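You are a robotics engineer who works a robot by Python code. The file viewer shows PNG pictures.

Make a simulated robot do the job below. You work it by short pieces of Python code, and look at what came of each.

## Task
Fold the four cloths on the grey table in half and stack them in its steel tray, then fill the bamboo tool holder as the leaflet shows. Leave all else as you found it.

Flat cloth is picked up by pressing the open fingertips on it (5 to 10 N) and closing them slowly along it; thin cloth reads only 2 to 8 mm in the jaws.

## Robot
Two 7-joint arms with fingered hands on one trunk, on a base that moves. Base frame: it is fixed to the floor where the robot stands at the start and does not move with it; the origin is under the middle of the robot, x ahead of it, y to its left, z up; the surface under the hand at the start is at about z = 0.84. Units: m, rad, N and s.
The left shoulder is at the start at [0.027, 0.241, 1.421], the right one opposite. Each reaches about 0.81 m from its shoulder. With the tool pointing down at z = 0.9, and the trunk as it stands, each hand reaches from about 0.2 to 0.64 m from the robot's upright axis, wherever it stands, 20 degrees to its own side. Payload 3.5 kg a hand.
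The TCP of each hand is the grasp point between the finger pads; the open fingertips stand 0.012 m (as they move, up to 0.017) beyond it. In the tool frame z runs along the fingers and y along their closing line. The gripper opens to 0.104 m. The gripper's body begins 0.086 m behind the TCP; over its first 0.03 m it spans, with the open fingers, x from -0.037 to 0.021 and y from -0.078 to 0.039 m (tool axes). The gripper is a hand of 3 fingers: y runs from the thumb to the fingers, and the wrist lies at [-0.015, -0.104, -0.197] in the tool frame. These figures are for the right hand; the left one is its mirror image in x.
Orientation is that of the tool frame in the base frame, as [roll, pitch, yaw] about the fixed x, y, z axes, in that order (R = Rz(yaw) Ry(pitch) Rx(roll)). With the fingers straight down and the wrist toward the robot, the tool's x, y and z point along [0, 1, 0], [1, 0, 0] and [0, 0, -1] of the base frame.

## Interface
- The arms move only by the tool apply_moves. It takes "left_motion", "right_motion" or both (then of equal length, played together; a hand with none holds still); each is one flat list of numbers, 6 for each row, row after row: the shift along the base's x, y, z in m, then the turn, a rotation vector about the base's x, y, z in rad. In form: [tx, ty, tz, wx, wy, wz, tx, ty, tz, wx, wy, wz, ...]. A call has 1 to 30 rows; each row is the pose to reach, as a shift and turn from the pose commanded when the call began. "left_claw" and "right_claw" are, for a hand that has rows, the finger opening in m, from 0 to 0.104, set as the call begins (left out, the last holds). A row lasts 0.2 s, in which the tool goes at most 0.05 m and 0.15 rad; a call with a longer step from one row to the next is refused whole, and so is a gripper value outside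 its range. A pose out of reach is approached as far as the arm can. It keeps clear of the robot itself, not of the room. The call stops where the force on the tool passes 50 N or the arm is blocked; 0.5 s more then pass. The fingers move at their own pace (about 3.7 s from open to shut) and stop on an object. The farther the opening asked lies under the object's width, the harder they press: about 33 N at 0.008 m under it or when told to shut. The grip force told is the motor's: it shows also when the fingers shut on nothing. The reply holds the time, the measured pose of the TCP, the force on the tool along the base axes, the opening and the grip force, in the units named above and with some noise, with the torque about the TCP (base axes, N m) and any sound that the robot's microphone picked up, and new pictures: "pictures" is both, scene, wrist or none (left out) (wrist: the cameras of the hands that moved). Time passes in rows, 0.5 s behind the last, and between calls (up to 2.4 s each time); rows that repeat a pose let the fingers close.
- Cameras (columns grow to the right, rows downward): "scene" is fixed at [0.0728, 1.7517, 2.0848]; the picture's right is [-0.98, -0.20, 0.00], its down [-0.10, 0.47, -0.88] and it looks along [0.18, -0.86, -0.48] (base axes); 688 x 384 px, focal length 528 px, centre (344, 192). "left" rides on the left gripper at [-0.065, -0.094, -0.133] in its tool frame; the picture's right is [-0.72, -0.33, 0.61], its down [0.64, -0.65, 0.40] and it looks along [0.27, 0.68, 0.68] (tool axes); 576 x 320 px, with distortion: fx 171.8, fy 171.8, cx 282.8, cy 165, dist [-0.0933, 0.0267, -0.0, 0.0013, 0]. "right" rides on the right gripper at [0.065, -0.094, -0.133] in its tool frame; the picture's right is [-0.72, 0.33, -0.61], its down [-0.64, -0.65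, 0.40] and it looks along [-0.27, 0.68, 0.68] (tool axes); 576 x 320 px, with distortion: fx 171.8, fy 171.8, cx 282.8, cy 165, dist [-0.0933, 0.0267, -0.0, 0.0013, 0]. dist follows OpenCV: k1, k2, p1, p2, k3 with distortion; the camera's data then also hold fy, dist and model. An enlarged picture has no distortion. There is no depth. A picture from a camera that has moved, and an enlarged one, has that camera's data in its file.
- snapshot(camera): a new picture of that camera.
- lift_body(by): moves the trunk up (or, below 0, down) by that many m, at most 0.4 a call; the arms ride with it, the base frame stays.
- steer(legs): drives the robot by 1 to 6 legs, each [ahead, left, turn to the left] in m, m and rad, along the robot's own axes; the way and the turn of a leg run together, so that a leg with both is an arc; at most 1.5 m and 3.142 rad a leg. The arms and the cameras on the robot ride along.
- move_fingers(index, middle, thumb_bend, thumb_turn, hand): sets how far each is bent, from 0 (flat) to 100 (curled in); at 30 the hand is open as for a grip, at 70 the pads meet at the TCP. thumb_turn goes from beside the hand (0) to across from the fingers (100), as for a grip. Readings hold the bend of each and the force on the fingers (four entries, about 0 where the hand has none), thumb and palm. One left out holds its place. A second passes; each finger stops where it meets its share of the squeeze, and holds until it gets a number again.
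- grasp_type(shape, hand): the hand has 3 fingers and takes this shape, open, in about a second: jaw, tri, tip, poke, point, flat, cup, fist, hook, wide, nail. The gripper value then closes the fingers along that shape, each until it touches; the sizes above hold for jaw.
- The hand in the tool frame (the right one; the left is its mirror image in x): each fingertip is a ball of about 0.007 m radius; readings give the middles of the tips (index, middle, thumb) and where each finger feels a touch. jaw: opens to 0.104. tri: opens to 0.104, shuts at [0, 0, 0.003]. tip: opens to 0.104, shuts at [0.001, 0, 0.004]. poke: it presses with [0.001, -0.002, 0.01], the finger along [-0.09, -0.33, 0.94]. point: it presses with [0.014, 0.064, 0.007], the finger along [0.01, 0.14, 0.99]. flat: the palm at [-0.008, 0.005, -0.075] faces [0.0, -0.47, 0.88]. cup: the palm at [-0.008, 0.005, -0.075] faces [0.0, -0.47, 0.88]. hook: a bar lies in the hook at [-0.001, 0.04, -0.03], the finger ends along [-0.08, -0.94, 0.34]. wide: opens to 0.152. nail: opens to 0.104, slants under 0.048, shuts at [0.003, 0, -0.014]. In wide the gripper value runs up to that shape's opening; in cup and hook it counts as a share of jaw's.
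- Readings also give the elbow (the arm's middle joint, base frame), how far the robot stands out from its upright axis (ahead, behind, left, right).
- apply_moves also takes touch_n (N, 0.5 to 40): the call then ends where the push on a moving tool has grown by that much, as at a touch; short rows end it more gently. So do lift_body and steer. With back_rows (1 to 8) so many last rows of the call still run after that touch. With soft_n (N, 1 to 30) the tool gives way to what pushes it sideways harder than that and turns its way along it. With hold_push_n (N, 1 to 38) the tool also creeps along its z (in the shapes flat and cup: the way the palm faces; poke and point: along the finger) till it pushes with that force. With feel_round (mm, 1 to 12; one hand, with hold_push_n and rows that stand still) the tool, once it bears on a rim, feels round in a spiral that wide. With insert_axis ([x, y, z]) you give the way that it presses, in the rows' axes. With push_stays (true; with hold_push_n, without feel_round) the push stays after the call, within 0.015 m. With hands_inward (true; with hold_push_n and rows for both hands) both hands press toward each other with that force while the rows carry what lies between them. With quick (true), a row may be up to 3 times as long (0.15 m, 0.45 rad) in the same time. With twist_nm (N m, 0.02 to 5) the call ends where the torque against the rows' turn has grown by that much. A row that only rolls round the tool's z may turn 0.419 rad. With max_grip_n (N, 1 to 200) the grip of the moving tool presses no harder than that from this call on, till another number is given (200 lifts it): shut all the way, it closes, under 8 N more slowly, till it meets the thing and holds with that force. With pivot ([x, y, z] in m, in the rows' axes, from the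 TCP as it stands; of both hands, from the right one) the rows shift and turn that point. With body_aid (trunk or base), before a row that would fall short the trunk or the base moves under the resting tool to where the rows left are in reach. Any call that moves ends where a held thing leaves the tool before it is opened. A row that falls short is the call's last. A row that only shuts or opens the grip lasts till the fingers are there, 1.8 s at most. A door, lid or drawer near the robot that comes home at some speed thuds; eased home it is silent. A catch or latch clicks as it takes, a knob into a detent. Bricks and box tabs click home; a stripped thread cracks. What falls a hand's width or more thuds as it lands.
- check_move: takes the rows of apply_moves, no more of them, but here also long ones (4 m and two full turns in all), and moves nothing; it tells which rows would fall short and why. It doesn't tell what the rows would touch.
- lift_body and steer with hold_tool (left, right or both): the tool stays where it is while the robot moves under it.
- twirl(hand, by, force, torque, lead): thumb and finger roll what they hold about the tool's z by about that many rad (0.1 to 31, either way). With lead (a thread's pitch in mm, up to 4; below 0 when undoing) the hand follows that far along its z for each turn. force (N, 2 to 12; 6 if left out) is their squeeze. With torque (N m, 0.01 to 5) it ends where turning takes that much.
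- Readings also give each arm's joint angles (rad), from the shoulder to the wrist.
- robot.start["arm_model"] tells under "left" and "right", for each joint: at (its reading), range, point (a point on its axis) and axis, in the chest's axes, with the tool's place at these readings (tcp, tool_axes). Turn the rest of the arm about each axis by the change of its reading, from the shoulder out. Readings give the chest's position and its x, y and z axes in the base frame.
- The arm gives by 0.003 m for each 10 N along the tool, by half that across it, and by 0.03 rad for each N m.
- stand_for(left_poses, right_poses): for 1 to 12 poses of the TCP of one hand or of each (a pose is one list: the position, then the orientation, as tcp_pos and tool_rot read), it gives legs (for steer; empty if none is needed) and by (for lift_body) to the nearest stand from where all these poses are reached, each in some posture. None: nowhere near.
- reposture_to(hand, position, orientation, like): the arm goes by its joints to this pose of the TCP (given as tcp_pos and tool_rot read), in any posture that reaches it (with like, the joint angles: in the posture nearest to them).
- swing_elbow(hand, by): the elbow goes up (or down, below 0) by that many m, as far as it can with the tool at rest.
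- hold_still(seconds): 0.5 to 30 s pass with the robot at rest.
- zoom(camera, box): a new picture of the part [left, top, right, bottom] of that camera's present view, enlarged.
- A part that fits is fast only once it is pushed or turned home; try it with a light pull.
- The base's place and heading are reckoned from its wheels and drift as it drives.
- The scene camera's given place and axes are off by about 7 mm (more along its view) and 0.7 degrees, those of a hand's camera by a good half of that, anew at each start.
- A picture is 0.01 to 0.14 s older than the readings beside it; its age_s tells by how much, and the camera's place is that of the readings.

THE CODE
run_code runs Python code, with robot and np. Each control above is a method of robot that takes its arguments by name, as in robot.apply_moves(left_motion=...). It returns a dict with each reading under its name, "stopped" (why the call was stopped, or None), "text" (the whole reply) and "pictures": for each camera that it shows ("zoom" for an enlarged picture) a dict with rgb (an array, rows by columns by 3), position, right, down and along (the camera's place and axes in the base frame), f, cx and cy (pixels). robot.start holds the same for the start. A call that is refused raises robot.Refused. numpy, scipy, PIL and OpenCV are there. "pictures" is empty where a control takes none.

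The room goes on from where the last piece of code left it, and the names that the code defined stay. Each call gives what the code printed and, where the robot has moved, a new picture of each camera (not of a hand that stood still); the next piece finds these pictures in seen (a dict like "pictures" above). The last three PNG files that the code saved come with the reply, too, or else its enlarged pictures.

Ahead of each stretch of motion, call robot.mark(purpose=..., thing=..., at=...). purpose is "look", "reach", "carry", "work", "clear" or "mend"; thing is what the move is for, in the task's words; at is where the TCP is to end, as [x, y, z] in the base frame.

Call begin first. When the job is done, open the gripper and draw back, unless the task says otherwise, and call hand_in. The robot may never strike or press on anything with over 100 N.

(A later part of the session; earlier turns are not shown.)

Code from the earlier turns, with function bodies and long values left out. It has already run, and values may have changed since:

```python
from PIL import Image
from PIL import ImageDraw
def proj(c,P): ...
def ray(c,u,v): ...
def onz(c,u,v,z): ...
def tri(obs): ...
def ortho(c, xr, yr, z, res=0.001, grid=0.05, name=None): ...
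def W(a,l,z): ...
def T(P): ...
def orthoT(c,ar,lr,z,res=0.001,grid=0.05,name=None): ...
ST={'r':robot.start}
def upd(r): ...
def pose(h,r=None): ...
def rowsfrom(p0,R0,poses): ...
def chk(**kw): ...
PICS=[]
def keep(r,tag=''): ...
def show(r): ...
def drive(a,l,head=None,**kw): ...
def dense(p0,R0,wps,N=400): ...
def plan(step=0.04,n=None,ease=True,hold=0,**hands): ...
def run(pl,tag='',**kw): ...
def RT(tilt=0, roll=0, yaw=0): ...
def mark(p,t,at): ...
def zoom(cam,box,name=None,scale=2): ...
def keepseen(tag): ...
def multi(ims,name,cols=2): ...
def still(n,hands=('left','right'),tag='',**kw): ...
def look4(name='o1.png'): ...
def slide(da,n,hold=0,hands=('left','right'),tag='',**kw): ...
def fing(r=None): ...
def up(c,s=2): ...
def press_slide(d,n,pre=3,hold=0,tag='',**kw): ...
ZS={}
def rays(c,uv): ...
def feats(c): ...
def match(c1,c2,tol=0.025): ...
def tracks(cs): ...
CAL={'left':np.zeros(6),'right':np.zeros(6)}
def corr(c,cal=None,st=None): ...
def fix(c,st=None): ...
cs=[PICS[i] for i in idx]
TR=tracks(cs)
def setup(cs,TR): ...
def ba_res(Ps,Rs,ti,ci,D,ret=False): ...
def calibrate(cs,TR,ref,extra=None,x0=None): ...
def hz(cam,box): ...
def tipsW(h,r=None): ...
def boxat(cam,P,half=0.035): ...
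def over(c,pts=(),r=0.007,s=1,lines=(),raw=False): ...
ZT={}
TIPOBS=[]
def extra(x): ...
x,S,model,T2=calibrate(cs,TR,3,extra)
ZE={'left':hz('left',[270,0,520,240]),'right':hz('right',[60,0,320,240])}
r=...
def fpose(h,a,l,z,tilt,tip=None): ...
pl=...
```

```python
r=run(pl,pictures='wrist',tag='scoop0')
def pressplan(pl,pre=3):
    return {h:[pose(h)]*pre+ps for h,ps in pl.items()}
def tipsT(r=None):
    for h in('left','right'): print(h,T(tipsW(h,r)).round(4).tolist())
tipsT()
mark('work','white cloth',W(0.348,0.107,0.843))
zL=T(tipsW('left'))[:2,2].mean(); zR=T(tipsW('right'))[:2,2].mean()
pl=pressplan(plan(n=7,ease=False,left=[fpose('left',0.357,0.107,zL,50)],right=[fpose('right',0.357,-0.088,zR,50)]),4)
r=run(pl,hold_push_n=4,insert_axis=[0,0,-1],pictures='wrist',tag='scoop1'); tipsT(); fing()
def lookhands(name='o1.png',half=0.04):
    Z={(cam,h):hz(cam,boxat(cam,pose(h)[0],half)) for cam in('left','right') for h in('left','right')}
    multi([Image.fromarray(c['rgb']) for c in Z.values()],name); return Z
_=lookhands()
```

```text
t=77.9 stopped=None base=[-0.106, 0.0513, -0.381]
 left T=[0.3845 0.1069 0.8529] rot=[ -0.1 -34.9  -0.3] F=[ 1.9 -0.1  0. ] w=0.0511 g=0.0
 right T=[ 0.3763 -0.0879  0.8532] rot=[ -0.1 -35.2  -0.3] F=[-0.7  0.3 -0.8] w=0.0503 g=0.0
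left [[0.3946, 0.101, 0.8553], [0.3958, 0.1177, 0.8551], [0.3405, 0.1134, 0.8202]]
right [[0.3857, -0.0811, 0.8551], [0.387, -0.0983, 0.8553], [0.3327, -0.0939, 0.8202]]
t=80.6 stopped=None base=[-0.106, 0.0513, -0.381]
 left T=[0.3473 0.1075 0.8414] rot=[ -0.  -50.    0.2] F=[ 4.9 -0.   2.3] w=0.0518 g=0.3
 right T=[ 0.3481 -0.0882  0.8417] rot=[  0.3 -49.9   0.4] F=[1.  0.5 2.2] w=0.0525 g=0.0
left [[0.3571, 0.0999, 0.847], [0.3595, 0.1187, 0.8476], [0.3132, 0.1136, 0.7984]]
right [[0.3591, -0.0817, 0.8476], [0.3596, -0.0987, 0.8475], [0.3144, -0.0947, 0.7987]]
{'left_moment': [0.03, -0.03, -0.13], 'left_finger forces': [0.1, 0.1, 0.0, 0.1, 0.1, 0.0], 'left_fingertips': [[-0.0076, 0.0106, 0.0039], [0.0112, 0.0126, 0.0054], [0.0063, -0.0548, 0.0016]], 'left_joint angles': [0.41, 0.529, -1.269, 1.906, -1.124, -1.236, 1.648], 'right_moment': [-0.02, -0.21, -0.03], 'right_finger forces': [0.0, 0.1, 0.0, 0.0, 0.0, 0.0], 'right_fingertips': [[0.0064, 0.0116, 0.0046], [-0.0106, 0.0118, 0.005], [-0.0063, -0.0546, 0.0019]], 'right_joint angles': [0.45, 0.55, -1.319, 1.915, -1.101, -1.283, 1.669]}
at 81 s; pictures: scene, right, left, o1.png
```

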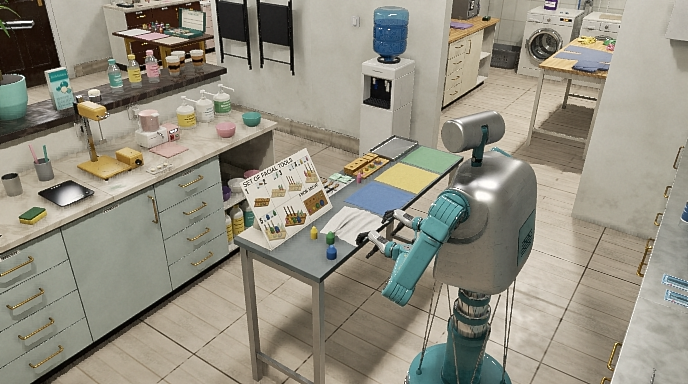

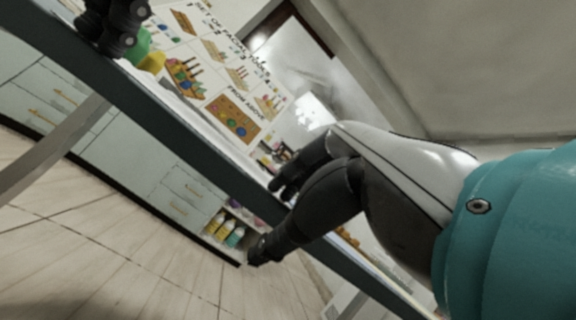

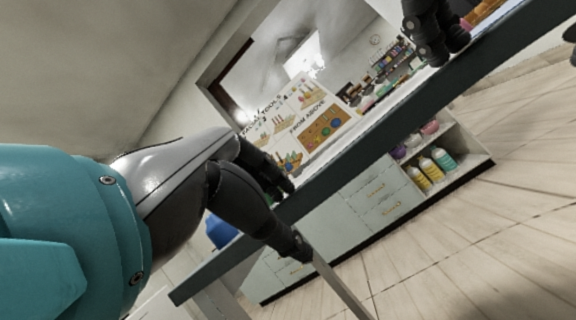

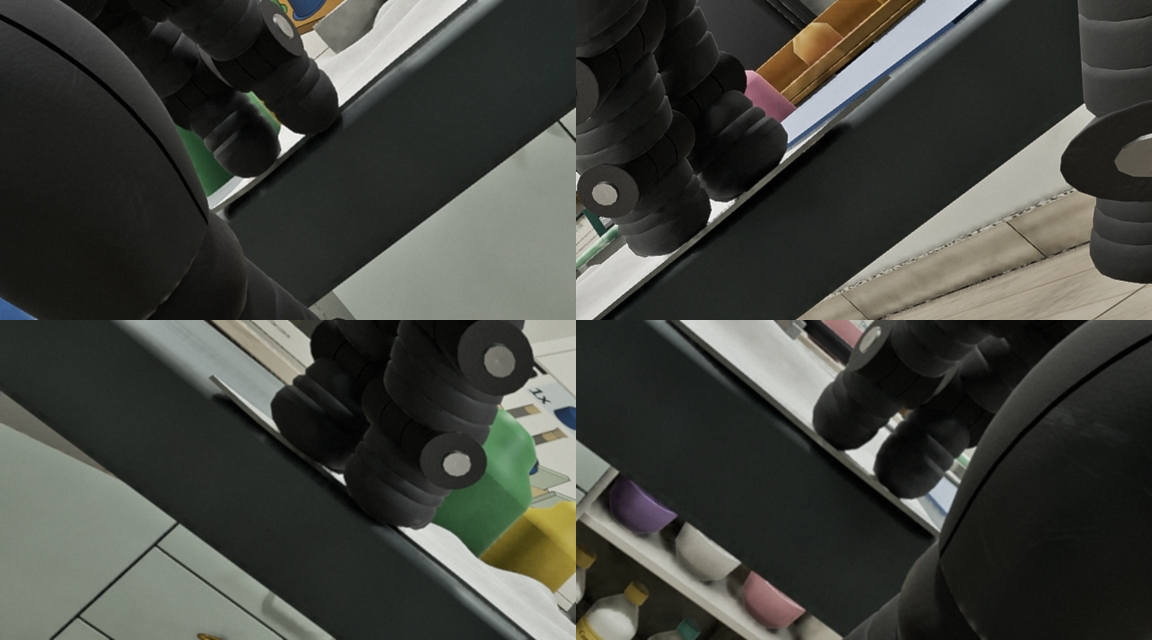

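```python
Z=_
print(T(tri([(fix(Z['right','left']),211,57),(fix(Z['left','left']),210,212)])[0]))
for k,u,v in((('right','left'),211,57),(('left','right'),312,77)):
    c=fix(Z[k]); d=T(ray(c,u,v)); p=T(c['position'])
    for l in((0.133,0.137) if k[1]=='left' else(-0.114,-0.118)): print(k,(p+d*(l-p[1])/d[1]).round(4))
zz=zoom('scene',[335,195,405,255],'o1.png')
orthoT(zz,(0.30,0.50),(-0.16,0.18),0.84,0.0004,0.02,'o2.png')
```

```text
[0.35715806 0.13535137 0.84170096]
('right', 'left') [0.3547 0.133  0.842 ]
('right', 'left') [0.3589 0.137  0.8416]
('left', 'right') [ 0.3483 -0.114   0.8419]
('left', 'right') [ 0.3526 -0.118   0.8416]
at 81 s; pictures: o1.png, o2.png
```

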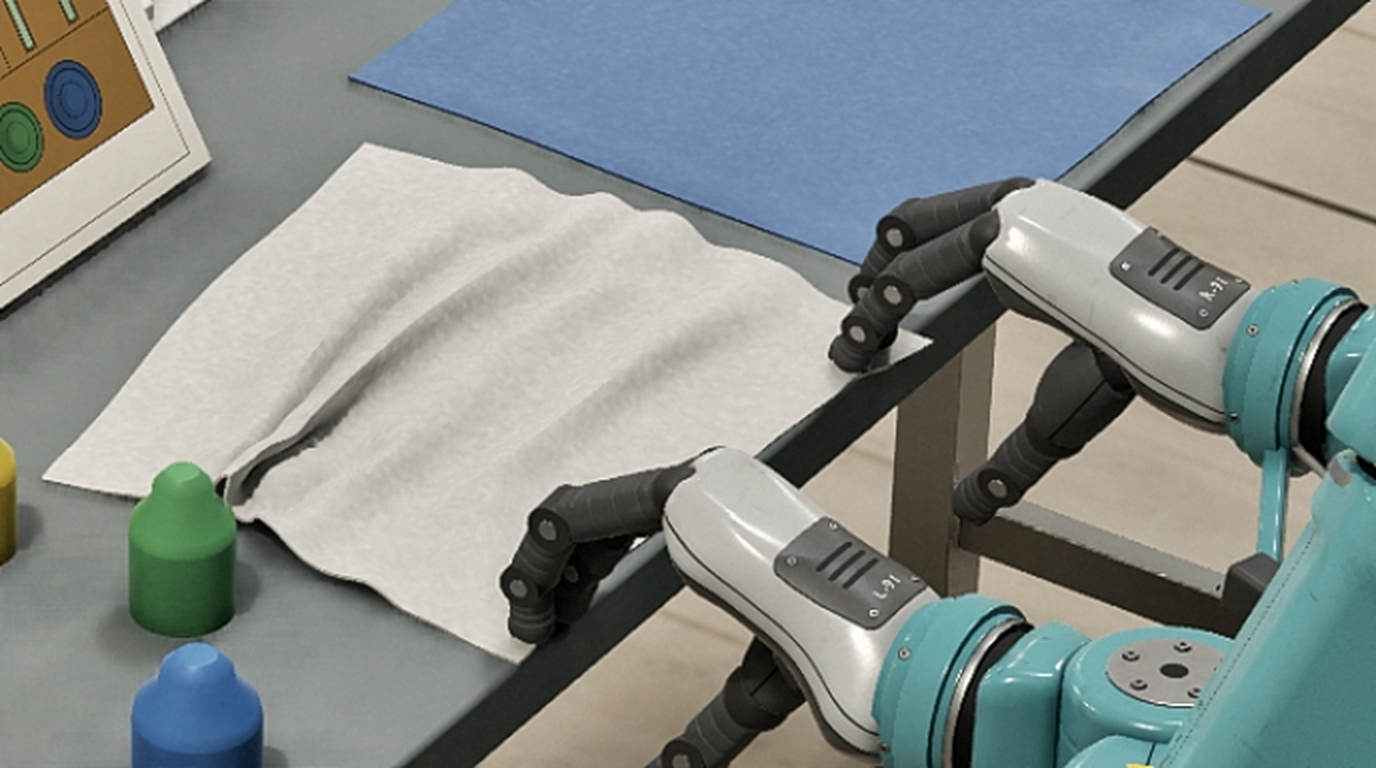

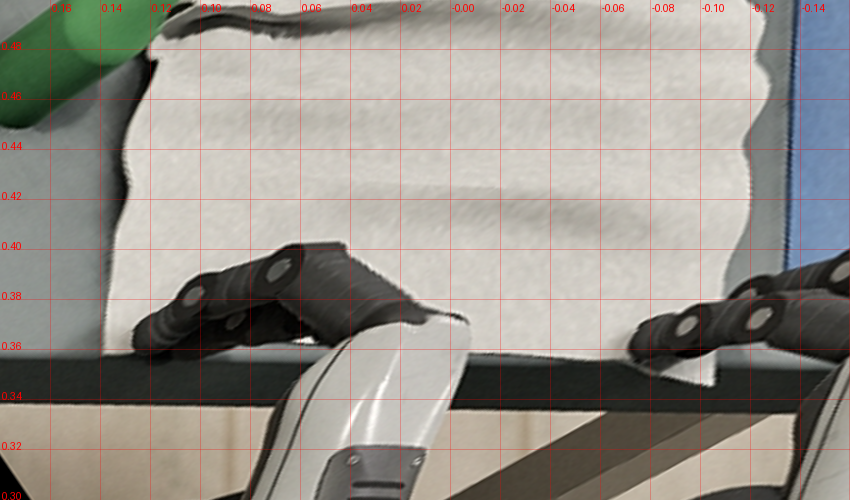

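```python
TIP=[0,0.0102,0.0043]
r=run(plan(n=4,ease=False,left=[fpose('left',0.36,0.107,0.854,50,TIP),fpose('left',0.384,0.107,0.854,50,TIP),fpose('left',0.385,0.107,0.851,50,TIP)],right=[fpose('right',0.36,-0.088,0.854,50,TIP),fpose('right',0.377,-0.088,0.854,50,TIP),fpose('right',0.378,-0.088,0.851,50,TIP)]))
tipsT()
r=press_slide({'left':(-0.022,0),'right':(-0.015,0)},5,pre=4,hold_push_n=8,insert_axis=[0,0,-1],pictures='wrist'); tipsT()
Z=lookhands()
zz=zoom('scene',[335,195,405,255])
orthoT(zz,(0.30,0.50),(-0.16,0.18),0.84,0.0004,0.02,'o2.png')
```

```text
t=81.8 stopped=None base=[-0.106, 0.0513, -0.381]
 left T=[0.3755 0.1068 0.8452] rot=[  0.  -49.9   0.3] F=[ 2.6 -0.  -0.3] w=0.0511 g=0.0
 right T=[ 0.368  -0.088   0.8449] rot=[  0.1 -49.9  -0.1] F=[-2.2  0.1 -1.1] w=0.0507 g=0.1
left [[0.3845, 0.101, 0.8507], [0.3847, 0.1179, 0.85], [0.3414, 0.1129, 0.8023]]
right [[0.3777, -0.082, 0.8495], [0.3777, -0.0985, 0.8508], [0.3342, -0.0942, 0.8019]]
t=84.0 stopped=None base=[-0.106, 0.0513, -0.381]
 left T=[0.3554 0.1067 0.8389] rot=[ -0.  -50.5   0.2] F=[ 8.8 -0.5  6.8] w=0.0559 g=0.0
 right T=[ 0.3552 -0.0881  0.8388] rot=[ -0.1 -50.6  -0.2] F=[3.1 0.  6.3] w=0.0566 g=0.1
left [[0.3691, 0.1006, 0.8464], [0.3708, 0.1169, 0.8477], [0.3218, 0.1128, 0.7956]]
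right [[0.3702, -0.082, 0.847], [0.3695, -0.0995, 0.8477], [0.322, -0.0942, 0.7954]]
at 84 s; pictures: scene, right, left, o1.png, o2.png
```

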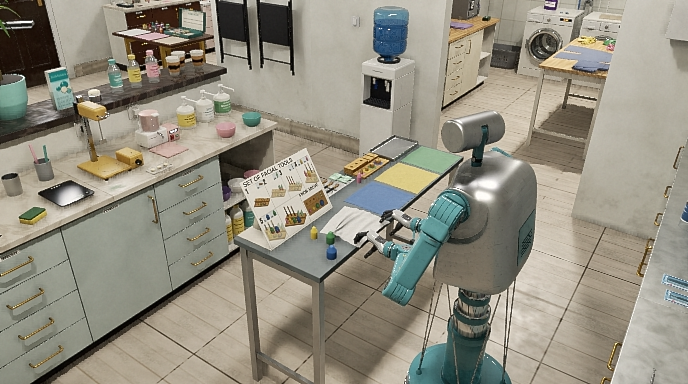

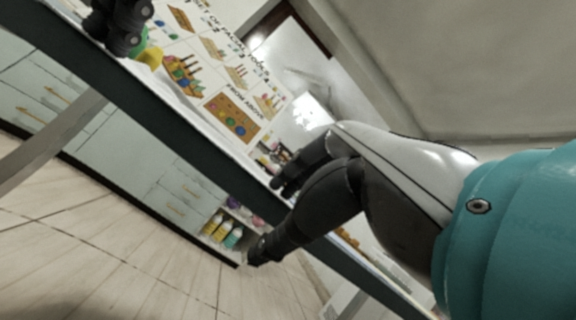

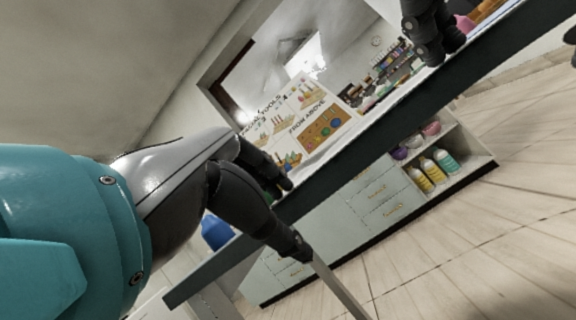

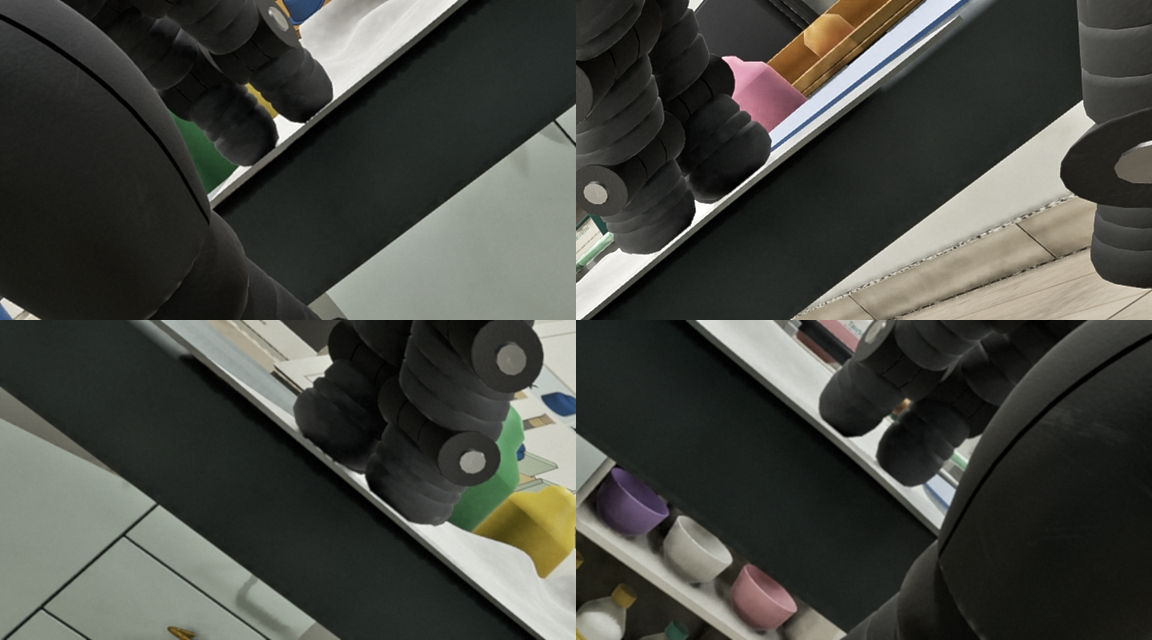

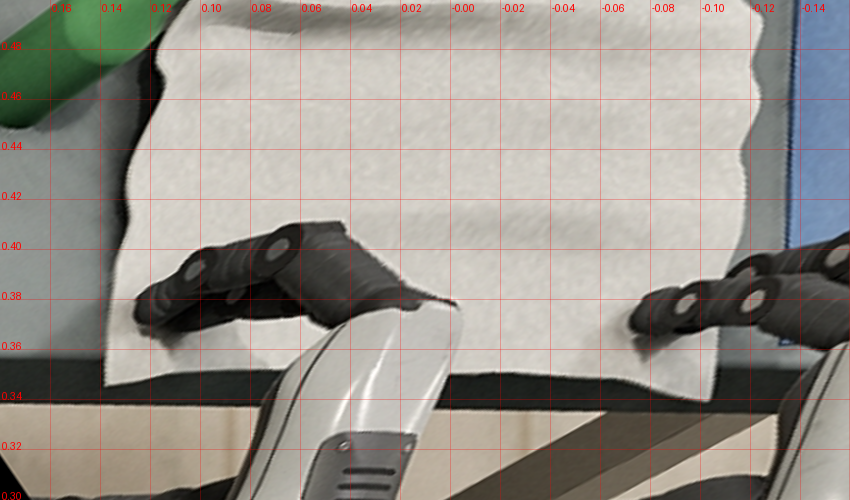

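```python
def rel(h,*steps):
    p,R=pose(h); return [(p+W(*s),R) for s in steps]
r=run({'left':rel('left',(-0.005,0,0),(-0.010,0,0),(-0.010,0,0.003),(-0.0075,0,0.0062)),'right':rel('right',(-0.002,0,0),(-0.0035,0,0),(-0.0035,0,0.004),(-0.0075,0,0.0065))}); tipsT()
Z=lookhands()
zz=zoom('scene',[335,195,405,255])
orthoT(zz,(0.30,0.50),(-0.16,0.18),0.84,0.0004,0.02,'o2.png')
```

```text
t=85.2 stopped=None base=[-0.1061, 0.0514, -0.381]
 left T=[0.3452 0.1063 0.842 ] rot=[ -0.  -50.    0.2] F=[4.3 0.1 1.2] w=0.0522 g=0.2
 right T=[ 0.3449 -0.0881  0.8419] rot=[ -0.2 -50.1  -0.1] F=[ 0.2 -0.4  1.1] w=0.0529 g=0.0
left [[0.3559, 0.1008, 0.8483], [0.3565, 0.1174, 0.8478], [0.3112, 0.1125, 0.799]]
right [[0.3563, -0.0822, 0.8469], [0.3566, -0.0986, 0.8479], [0.3114, -0.0944, 0.7988]]
at 85 s; pictures: scene, right, left, o1.png, o2.png
```

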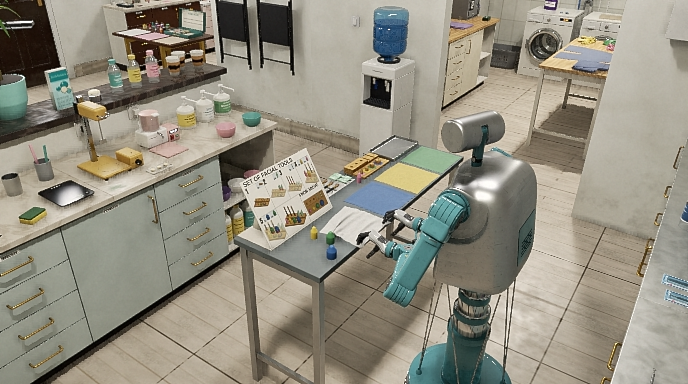

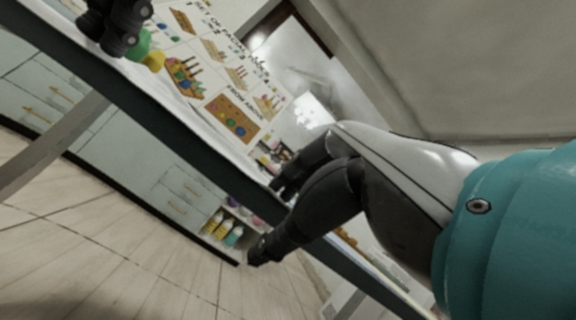

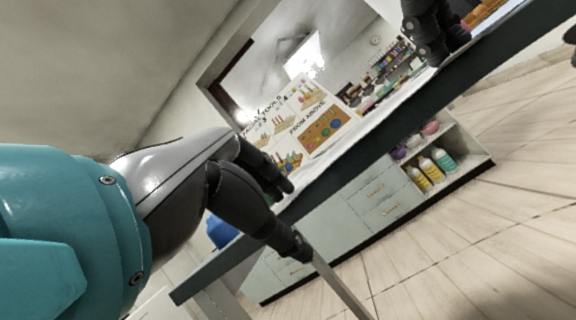

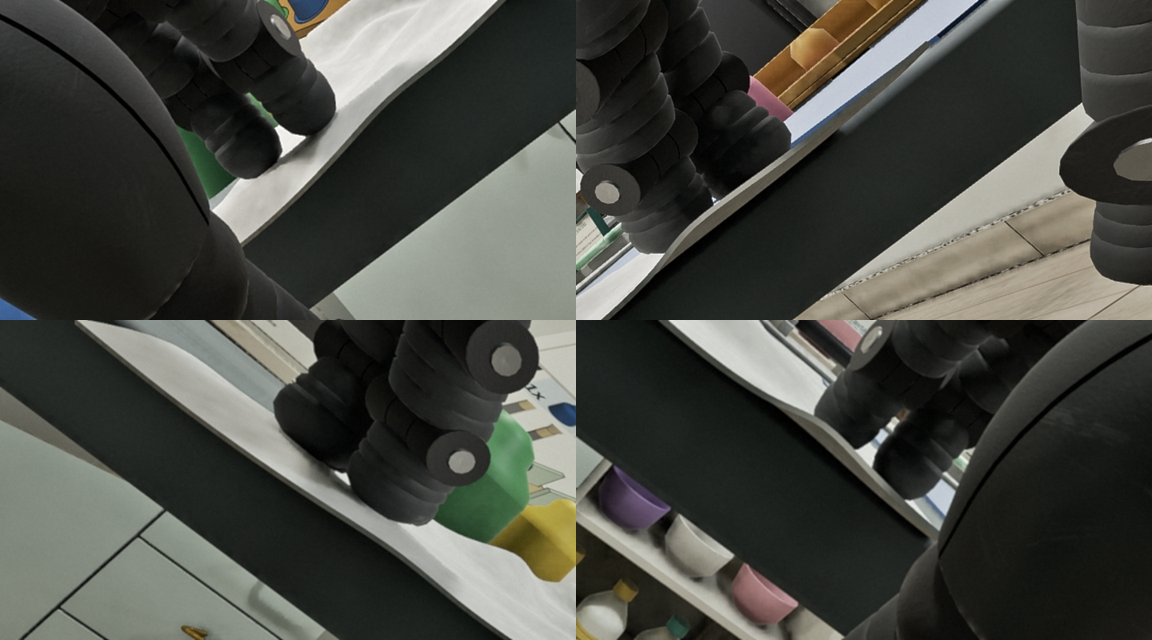

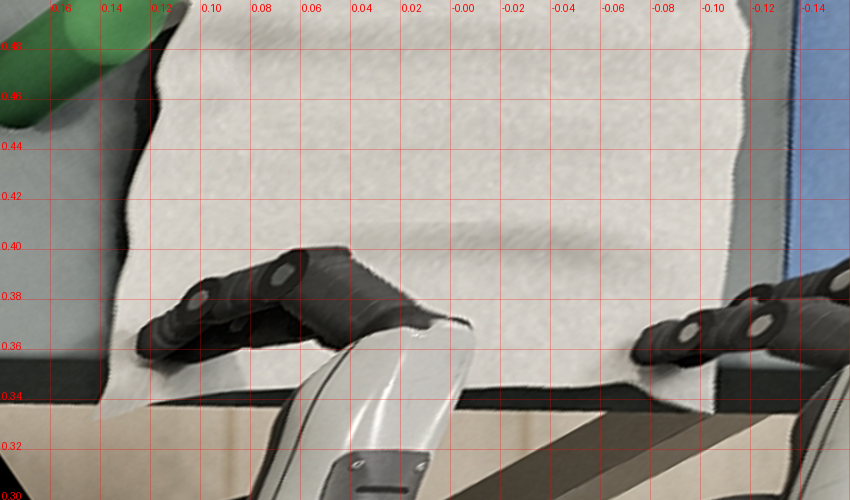

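```python
for h in('left','right'):
    r=upd(robot.move_fingers(thumb_bend=76,hand=h)); show(r); fing()
r=upd(robot.hold_still(seconds=1.5)); show(r); fing(); print(r['left_bend'],r['right_bend'])
Z=lookhands()
```

```text
t=86.5 stopped=None base=[-0.106, 0.0513, -0.381]
 left T=[0.3453 0.1065 0.842 ] rot=[  0.  -50.    0.2] F=[ 4.8 -0.2  1.8] w=0.0144 g=0.1
 right T=[ 0.345 -0.088  0.842] rot=[ -0.1 -50.   -0. ] F=[ 0.3 -0.5  1.2] w=0.0525 g=0.2
{'left_moment': [-0.01, -0.08, -0.15], 'left_finger forces': [0.0, 0.0, 0.0, 0.0, 0.0, 0.0], 'left_fingertips': [[-0.0056, 0.0116, 0.0041], [0.011, 0.0117, 0.0049], [0.0014, -0.0179, 0.0052]], 'left_joint angles': [0.389, 0.524, -1.248, 1.909, -1.136, -1.222, 1.635], 'right_moment': [0.0, -0.21, -0.01], 'right_finger forces': [0.0, 0.1, 0.1, 0.1, 0.0, 0.1], 'right_fingertips': [[0.0059, 0.0111, 0.0055], [-0.0105, 0.0121, 0.0051], [-0.0063, -0.0546, 0.0019]], 'right_joint angles': [0.426, 0.539, -1.304, 1.918, -1.119, -1.286, 1.653]}
t=87.8 stopped=None base=[-0.106, 0.0513, -0.381]
 left T=[0.3451 0.1064 0.842 ] rot=[ -0.  -50.    0.2] F=[ 3.9 -0.3  1.8] w=0.0000 g=0.0
 right T=[ 0.3449 -0.088   0.842 ] rot=[ -0.1 -50.   -0. ] F=[ 0.5 -0.7  1.4] w=0.0133 g=0.1
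{'left_moment': [-0.03, -0.11, -0.13], 'left_finger forces': [0.1, 0.1, 0.0, 0.1, 0.0, 0.0], 'left_fingertips': [[-0.0062, 0.013, 0.0047], [0.011, 0.0117, 0.0049], [-0.0021, -0.0008, 0.0011]], 'left_joint angles': [0.387, 0.524, -1.248, 1.909, -1.136, -1.222, 1.635], 'right_moment': [0.01, -0.2, 0.02], 'right_finger forces': [0.0, 0.0, 0.0, 0.0, 0.0, 0.1], 'right_fingertips': [[0.0059, 0.0111, 0.0055], [-0.0105, 0.0121, 0.0051], [-0.0001, -0.016, 0.0047]], 'right_joint angles': [0.426, 0.539, -1.304, 1.918, -1.119, -1.286, 1.653]}
t=89.3 stopped=None base=[-0.106, 0.0513, -0.381]
 left T=[0.345  0.1064 0.842 ] rot=[ -0.  -50.    0.2] F=[ 4.1 -0.3  1.8] w=0.0000 g=0.0
 right T=[ 0.3449 -0.0879  0.8419] rot=[ -0.1 -50.   -0. ] F=[-0.1  0.1  0.8] w=0.0000 g=0.0
{'left_moment': [-0.03, -0.11, -0.14], 'left_finger forces': [0.1, 0.0, 0.0, 0.1, 0.0, 0.0], 'left_fingertips': [[-0.0062, 0.013, 0.0047], [0.011, 0.0117, 0.0049], [-0.0021, -0.0008, 0.0011]], 'left_joint angles': [0.387, 0.524, -1.248, 1.909, -1.136, -1.222, 1.635], 'right_moment': [-0.02, -0.23, -0.02], 'right_finger forces': [0.1, 0.1, 0.0, 0.1, 0.1, 0.1], 'right_fingertips': [[0.0063, 0.0133, 0.0054], [-0.0105, 0.0121, 0.0051], [0.0029, -0.0011, 0.0]], 'right_joint angles': [0.426, 0.539, -1.304, 1.918, -1.119, -1.286, 1.653]}
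[65.0, 65.0, 74.0, 100.0] [64.0, 65.0, 74.0, 100.0]
at 89 s; pictures: scene, right, left, o1.png
```

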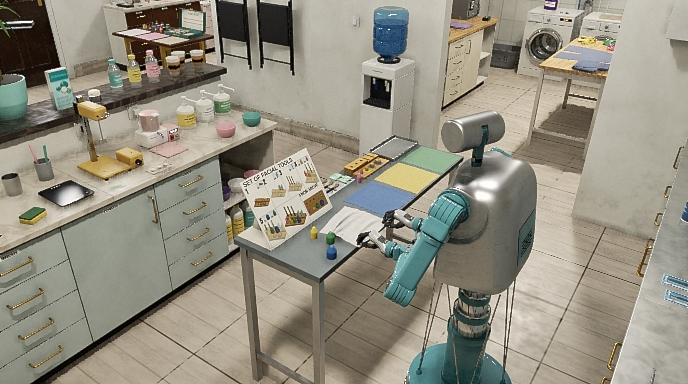

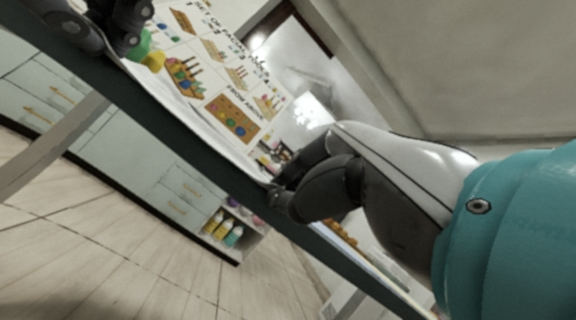

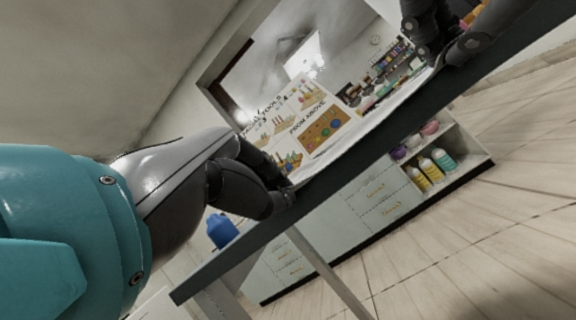

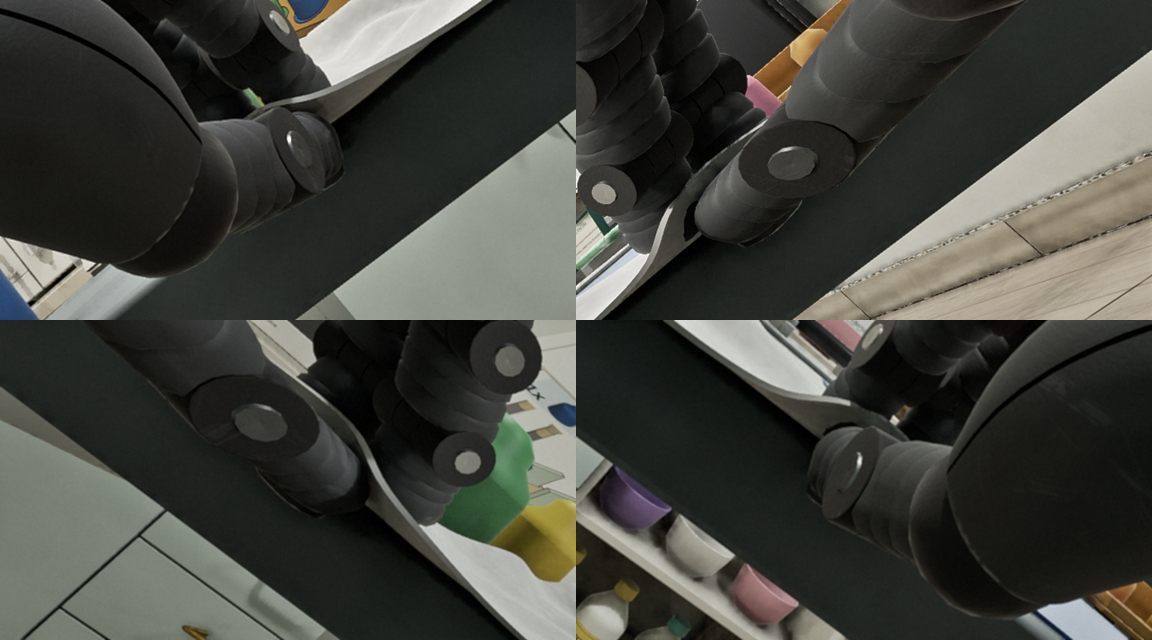

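```python
mark('carry','white cloth',W(0.42,0.107,1.125))
r=run({h:rel(h,(-0.002,0,0.004),(-0.002,0,0.01)) for h in('left','right')})
for h in('left','right'):
    r=upd(robot.move_fingers(index=72,middle=72,hand=h))
show(r); fing(); print(r['left_bend'],r['right_bend'])
r=run(plan(step=0.02,ease=False,left=[(W(0.36,0.107,0.90),RT(tilt=42))],right=[(W(0.36,-0.088,0.90),RT(tilt=42))]),pictures='wrist'); fing()
Z=lookhands()
```

```text
t=90.1 stopped=None base=[-0.106, 0.0513, -0.381]
 left T=[0.3436 0.1071 0.8506] rot=[ -0.  -49.9   0.2] F=[ 3.3 -0.1 -1.2] w=0.0000 g=0.0
 right T=[ 0.3434 -0.0881  0.8509] rot=[ -0.1 -50.   -0. ] F=[-2.2  0.1 -1.3] w=0.0000 g=0.1
t=91.9 stopped=None base=[-0.106, 0.0513, -0.381]
 left T=[0.3435 0.107  0.8515] rot=[ -0.  -49.9   0.2] F=[ 3.3  0.5 -1.3] w=0.0000 g=0.1
 right T=[ 0.3435 -0.088   0.8508] rot=[ -0.1 -50.   -0. ] F=[-2.4 -0.2 -1.4] w=0.0000 g=0.0
{'left_moment': [-0.06, -0.12, -0.19], 'left_finger forces': [0.0, 0.0, 0.0, 0.0, 0.0, 0.0], 'left_fingertips': [[-0.0058, 0.0107, 0.0046], [0.0117, 0.005, 0.0026], [-0.0028, -0.0008, -0.0003]], 'left_joint angles': [0.386, 0.532, -1.239, 1.951, -1.119, -1.23, 1.602], 'right_moment': [-0.05, -0.31, -0.04], 'right_finger forces': [0.1, 0.0, 0.0, 0.0, 0.0, 0.0], 'right_fingertips': [[0.0074, 0.0104, 0.0048], [-0.0109, 0.0054, 0.0024], [0.0037, -0.0013, -0.0002]], 'right_joint angles': [0.426, 0.546, -1.295, 1.955, -1.105, -1.293, 1.623]}
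[66.0, 71.0, 73.0, 100.0] [66.0, 71.0, 73.0, 100.0]
t=93.0 stopped=None base=[-0.1061, 0.0513, -0.381]
 left T=[0.3603 0.107  0.8999] rot=[  0.4 -42.4   0. ] F=[ 3.1 -0.1 -1. ] w=0.0000 g=0.1
 right T=[ 0.3595 -0.0884  0.9008] rot=[ -0.2 -42.    0. ] F=[-1.5 -1.1 -1.1] w=0.0000 g=0.1
{'left_moment': [-0.01, -0.04, -0.09], 'left_finger forces': [0.0, 0.1, 0.0, 0.1, 0.1, 0.1], 'left_fingertips': [[-0.0058, 0.0107, 0.0046], [0.0117, 0.005, 0.0026], [-0.0028, -0.0008, -0.0003]], 'left_joint angles': [0.489, 0.536, -1.157, 2.138, -0.775, -1.306, 1.319], 'right_moment': [0.01, -0.25, 0.11], 'right_finger forces': [0.0, 0.1, 0.0, 0.0, 0.0, 0.1], 'right_fingertips': [[0.0058, 0.0112, 0.0041], [-0.0112, 0.0058, 0.0016], [0.0037, -0.0013, -0.0002]], 'right_joint angles': [0.524, 0.559, -1.199, 2.155, -0.761, -1.36, 1.349]}
at 93 s; pictures: scene, right, left, o1.png
```

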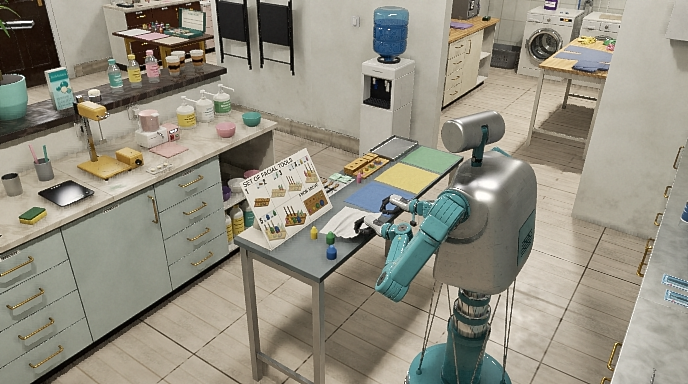

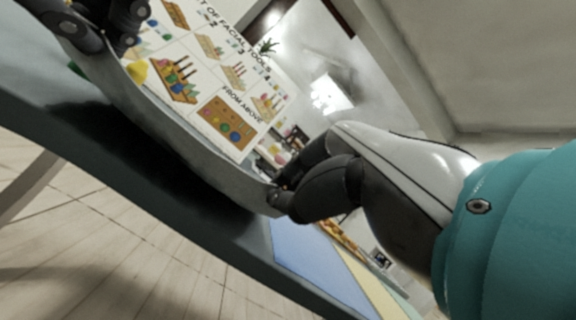

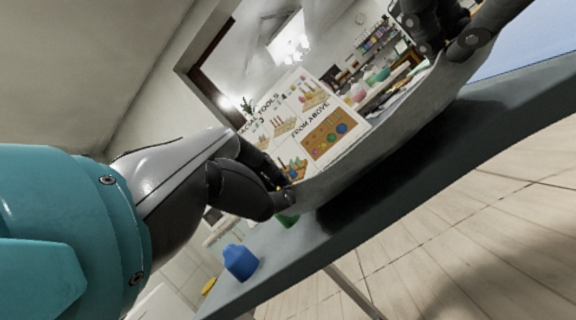

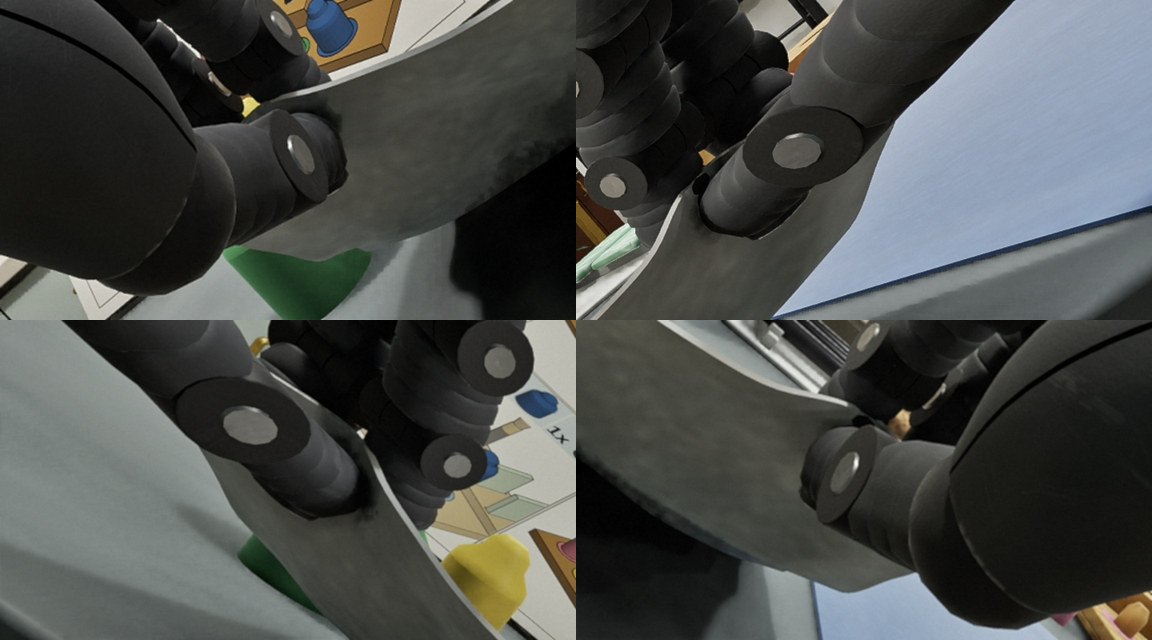

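```python
def both(l0,half,*wps):
    return dict(left=[(W(a,l0+half,z),RT(tilt=t)) for a,z,t in wps],right=[(W(a,l0-half,z),RT(tilt=t)) for a,z,t in wps])
HALF=0.0975
r=run(plan(step=0.035,**both(0.0095,HALF,(0.40,1.0,36),(0.445,1.07,33),(0.455,1.13,30))),pictures='wrist',tag='hang_white'); fing()
ab=T(np.r_[r['robot x, y, heading'][:2],0])[0]
for base in(0.02,0.06,0.09):
    d=ab-base; print(base)
    chk(**both(0.0095,HALF,(0.62+d,1.10,30),(0.70+d,1.06,30),(0.80+d,0.975,35),(0.72+d,0.94,30),(0.65+d,0.875,25)))
zz=zoom('scene',[300,150,420,260],'o1.png')
```

```text
t=96.0 stopped=None base=[-0.106, 0.0513, -0.381]
 left T=[0.4554 0.1072 1.1298] rot=[ -0.2 -29.9  -0.3] F=[ 1.9  0.1 -1.1] w=0.0000 g=0.1
 right T=[ 0.4545 -0.0874  1.1297] rot=[  0.3 -30.3  -0. ] F=[-0.9  0.1 -1.3] w=0.0000 g=0.1
{'left_moment': [-0.03, 0.0, -0.09], 'left_finger forces': [0.0, 0.0, 0.1, 0.1, 0.0, 0.0], 'left_fingertips': [[-0.0069, 0.0106, 0.0051], [0.0113, 0.0044, 0.0021], [-0.0019, -0.0019, 0.0006]], 'left_joint angles': [1.138, 0.297, -0.738, 2.061, 0.119, -1.728, 0.796], 'right_moment': [-0.05, -0.23, -0.04], 'right_finger forces': [0.0, 0.0, 0.0, 0.1, 0.0, 0.1], 'right_fingertips': [[0.0058, 0.0112, 0.0041], [-0.0112, 0.0058, 0.0016], [0.0037, -0.0013, -0.0002]], 'right_joint angles': [1.148, 0.323, -0.759, 2.08, 0.117, -1.747, 0.833]}
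0.02
every row is in reach
left fingertips at the last pose, as now bent (base frame): [[0.523, -0.109, 0.875], [0.522, -0.09, 0.875], [0.511, -0.1, 0.874]]
right fingertips at the last pose, as now bent (base frame): [[0.453, -0.278, 0.875], [0.44, -0.291, 0.876], [0.44, -0.276, 0.874]]
0.06
every row is in reach
left fingertips at the last pose, as now bent (base frame): [[0.486, -0.094, 0.875], [0.485, -0.075, 0.875], [0.474, -0.085, 0.874]]
right fingertips at the last pose, as now bent (base frame): [[0.416, -0.262, 0.875], [0.403, -0.275, 0.876], [0.403, -0.26, 0.874]]
0.09
every row is in reach
left fingertips at the last pose, as now bent (base frame): [[0.458, -0.083, 0.875], [0.458, -0.063, 0.875], [0.447, -0.074, 0.874]]
right fingertips at the last pose, as now bent (base frame): [[0.389, -0.251, 0.875], [0.376, -0.264, 0.876], [0.376, -0.249, 0.874]]
at 98 s; pictures: scene, right, left, o1.png
```

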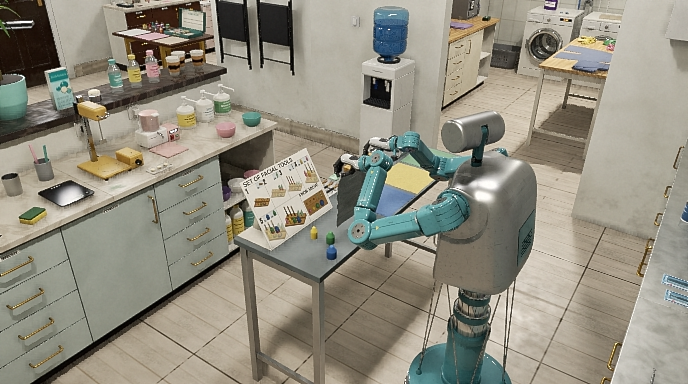

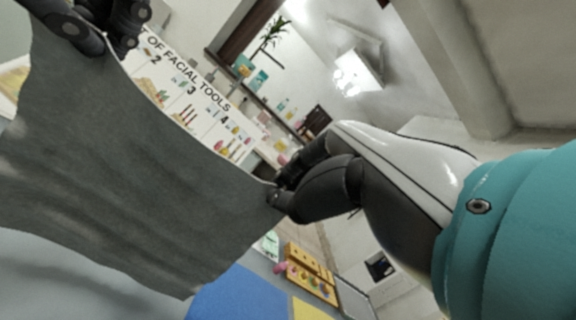

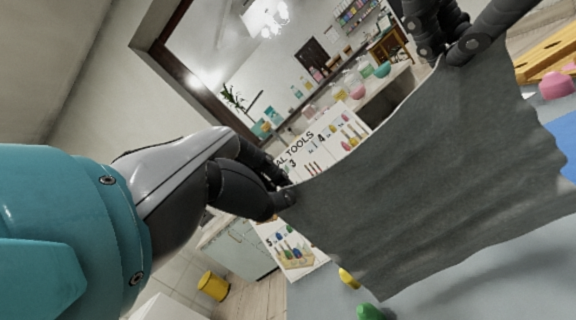

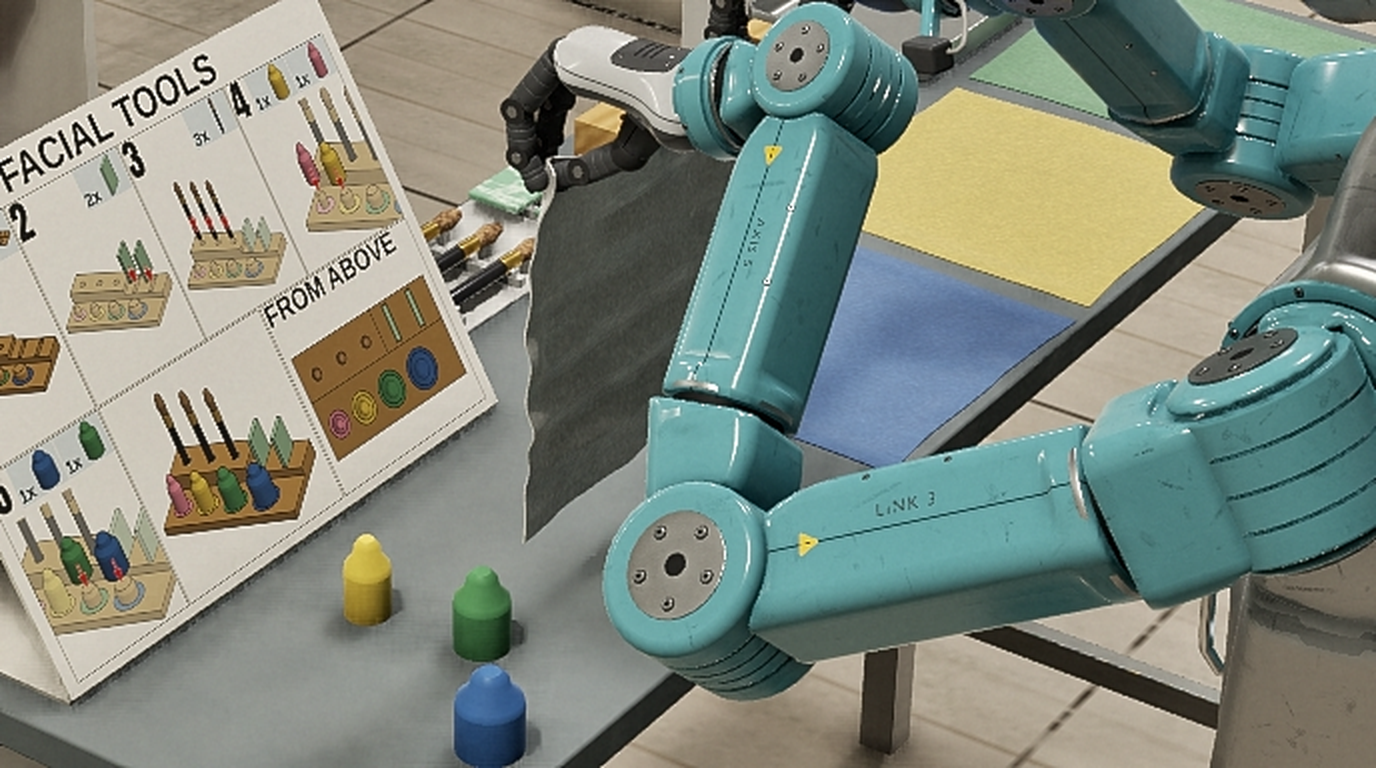

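```python
c=ZS['tray']
for n,(u,v,z) in dict(g1=(463,443,.84),g2=(742,249,.84),g3=(1268,394,.84),g4=(1008,604,.84),y1=(118,687,.84),y2=(438,463,.84),t1=(372,411,.865),t2=(706,184,.865),t3=(385,98,.865),t4=(42,306,.865),t1b=(372,455,.838),tabc=(1294,385,.838)).items(): print(n,T(onz(c,u/2,v/2,z)).round(4))
mark('carry','white cloth',W(0.595,-0.71,1.13))
r=drive(0.02,-0.812)
```

```text
g1 [ 0.6075 -0.6798  0.84  ]
g2 [ 0.6021 -0.9238  0.84  ]
g3 [ 0.3496 -0.9139  0.84  ]
g4 [ 0.3561 -0.6717  0.84  ]
y1 [ 0.6115 -0.4111  0.84  ]
y2 [ 0.6067 -0.6571  0.84  ]
t1 [ 0.629  -0.6388  0.865 ]
t2 [ 0.6233 -0.9266  0.865 ]
t3 [ 0.7889 -0.9321  0.865 ]
t4 [ 0.7968 -0.6508  0.865 ]
t1b [ 0.6351 -0.6521  0.838 ]
tabc [ 0.3456 -0.9326  0.838 ]
t=102.5 stopped=None base=[-0.2969, -0.759, -0.406]
 left T=[ 0.5946 -0.7287  1.1298] rot=[ -0.6 -29.9  -1.6] F=[ 2.  -0.2 -0.6] w=0.0000 g=0.0
 right T=[ 0.5888 -0.9231  1.1296] rot=[ -0.1 -30.3  -1.4] F=[-0.4  0.5 -1. ] w=0.0000 g=0.1
at 102 s; pictures: scene, right, left
```

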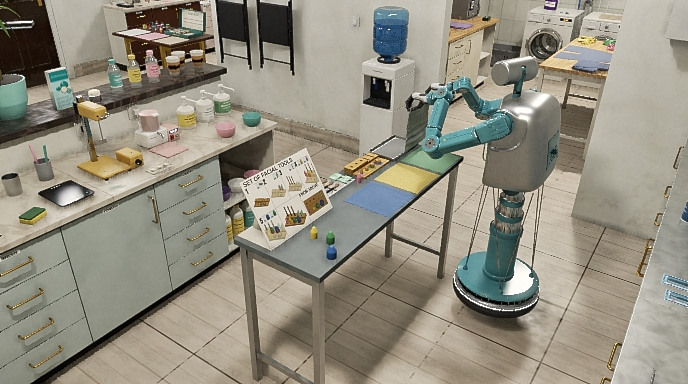

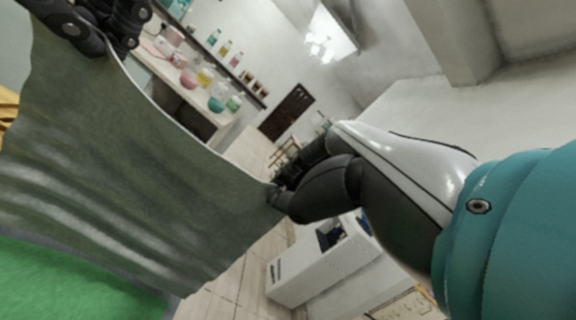

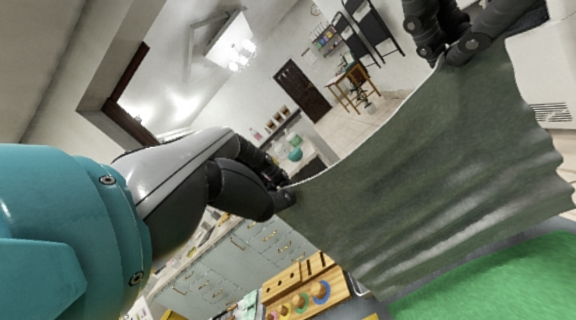

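```python
keepseen('tray_white')
zl=hz('left',[255,195,576,320]); zr=hz('right',[0,195,300,320])
multi([orthoT(fix(c),(0.50,0.82),(-1.0,-0.40),0.84,0.0005,0.02) for c in (PICS[-2],PICS[-1])],'o1.png',cols=1)
multi([up(zl),up(zr)],'o2.png',cols=1)
zz=zoom('scene',[350,85,470,190],'o3.png')
```

```text
at 102 s; pictures: o1.png, o2.png, o3.png
```

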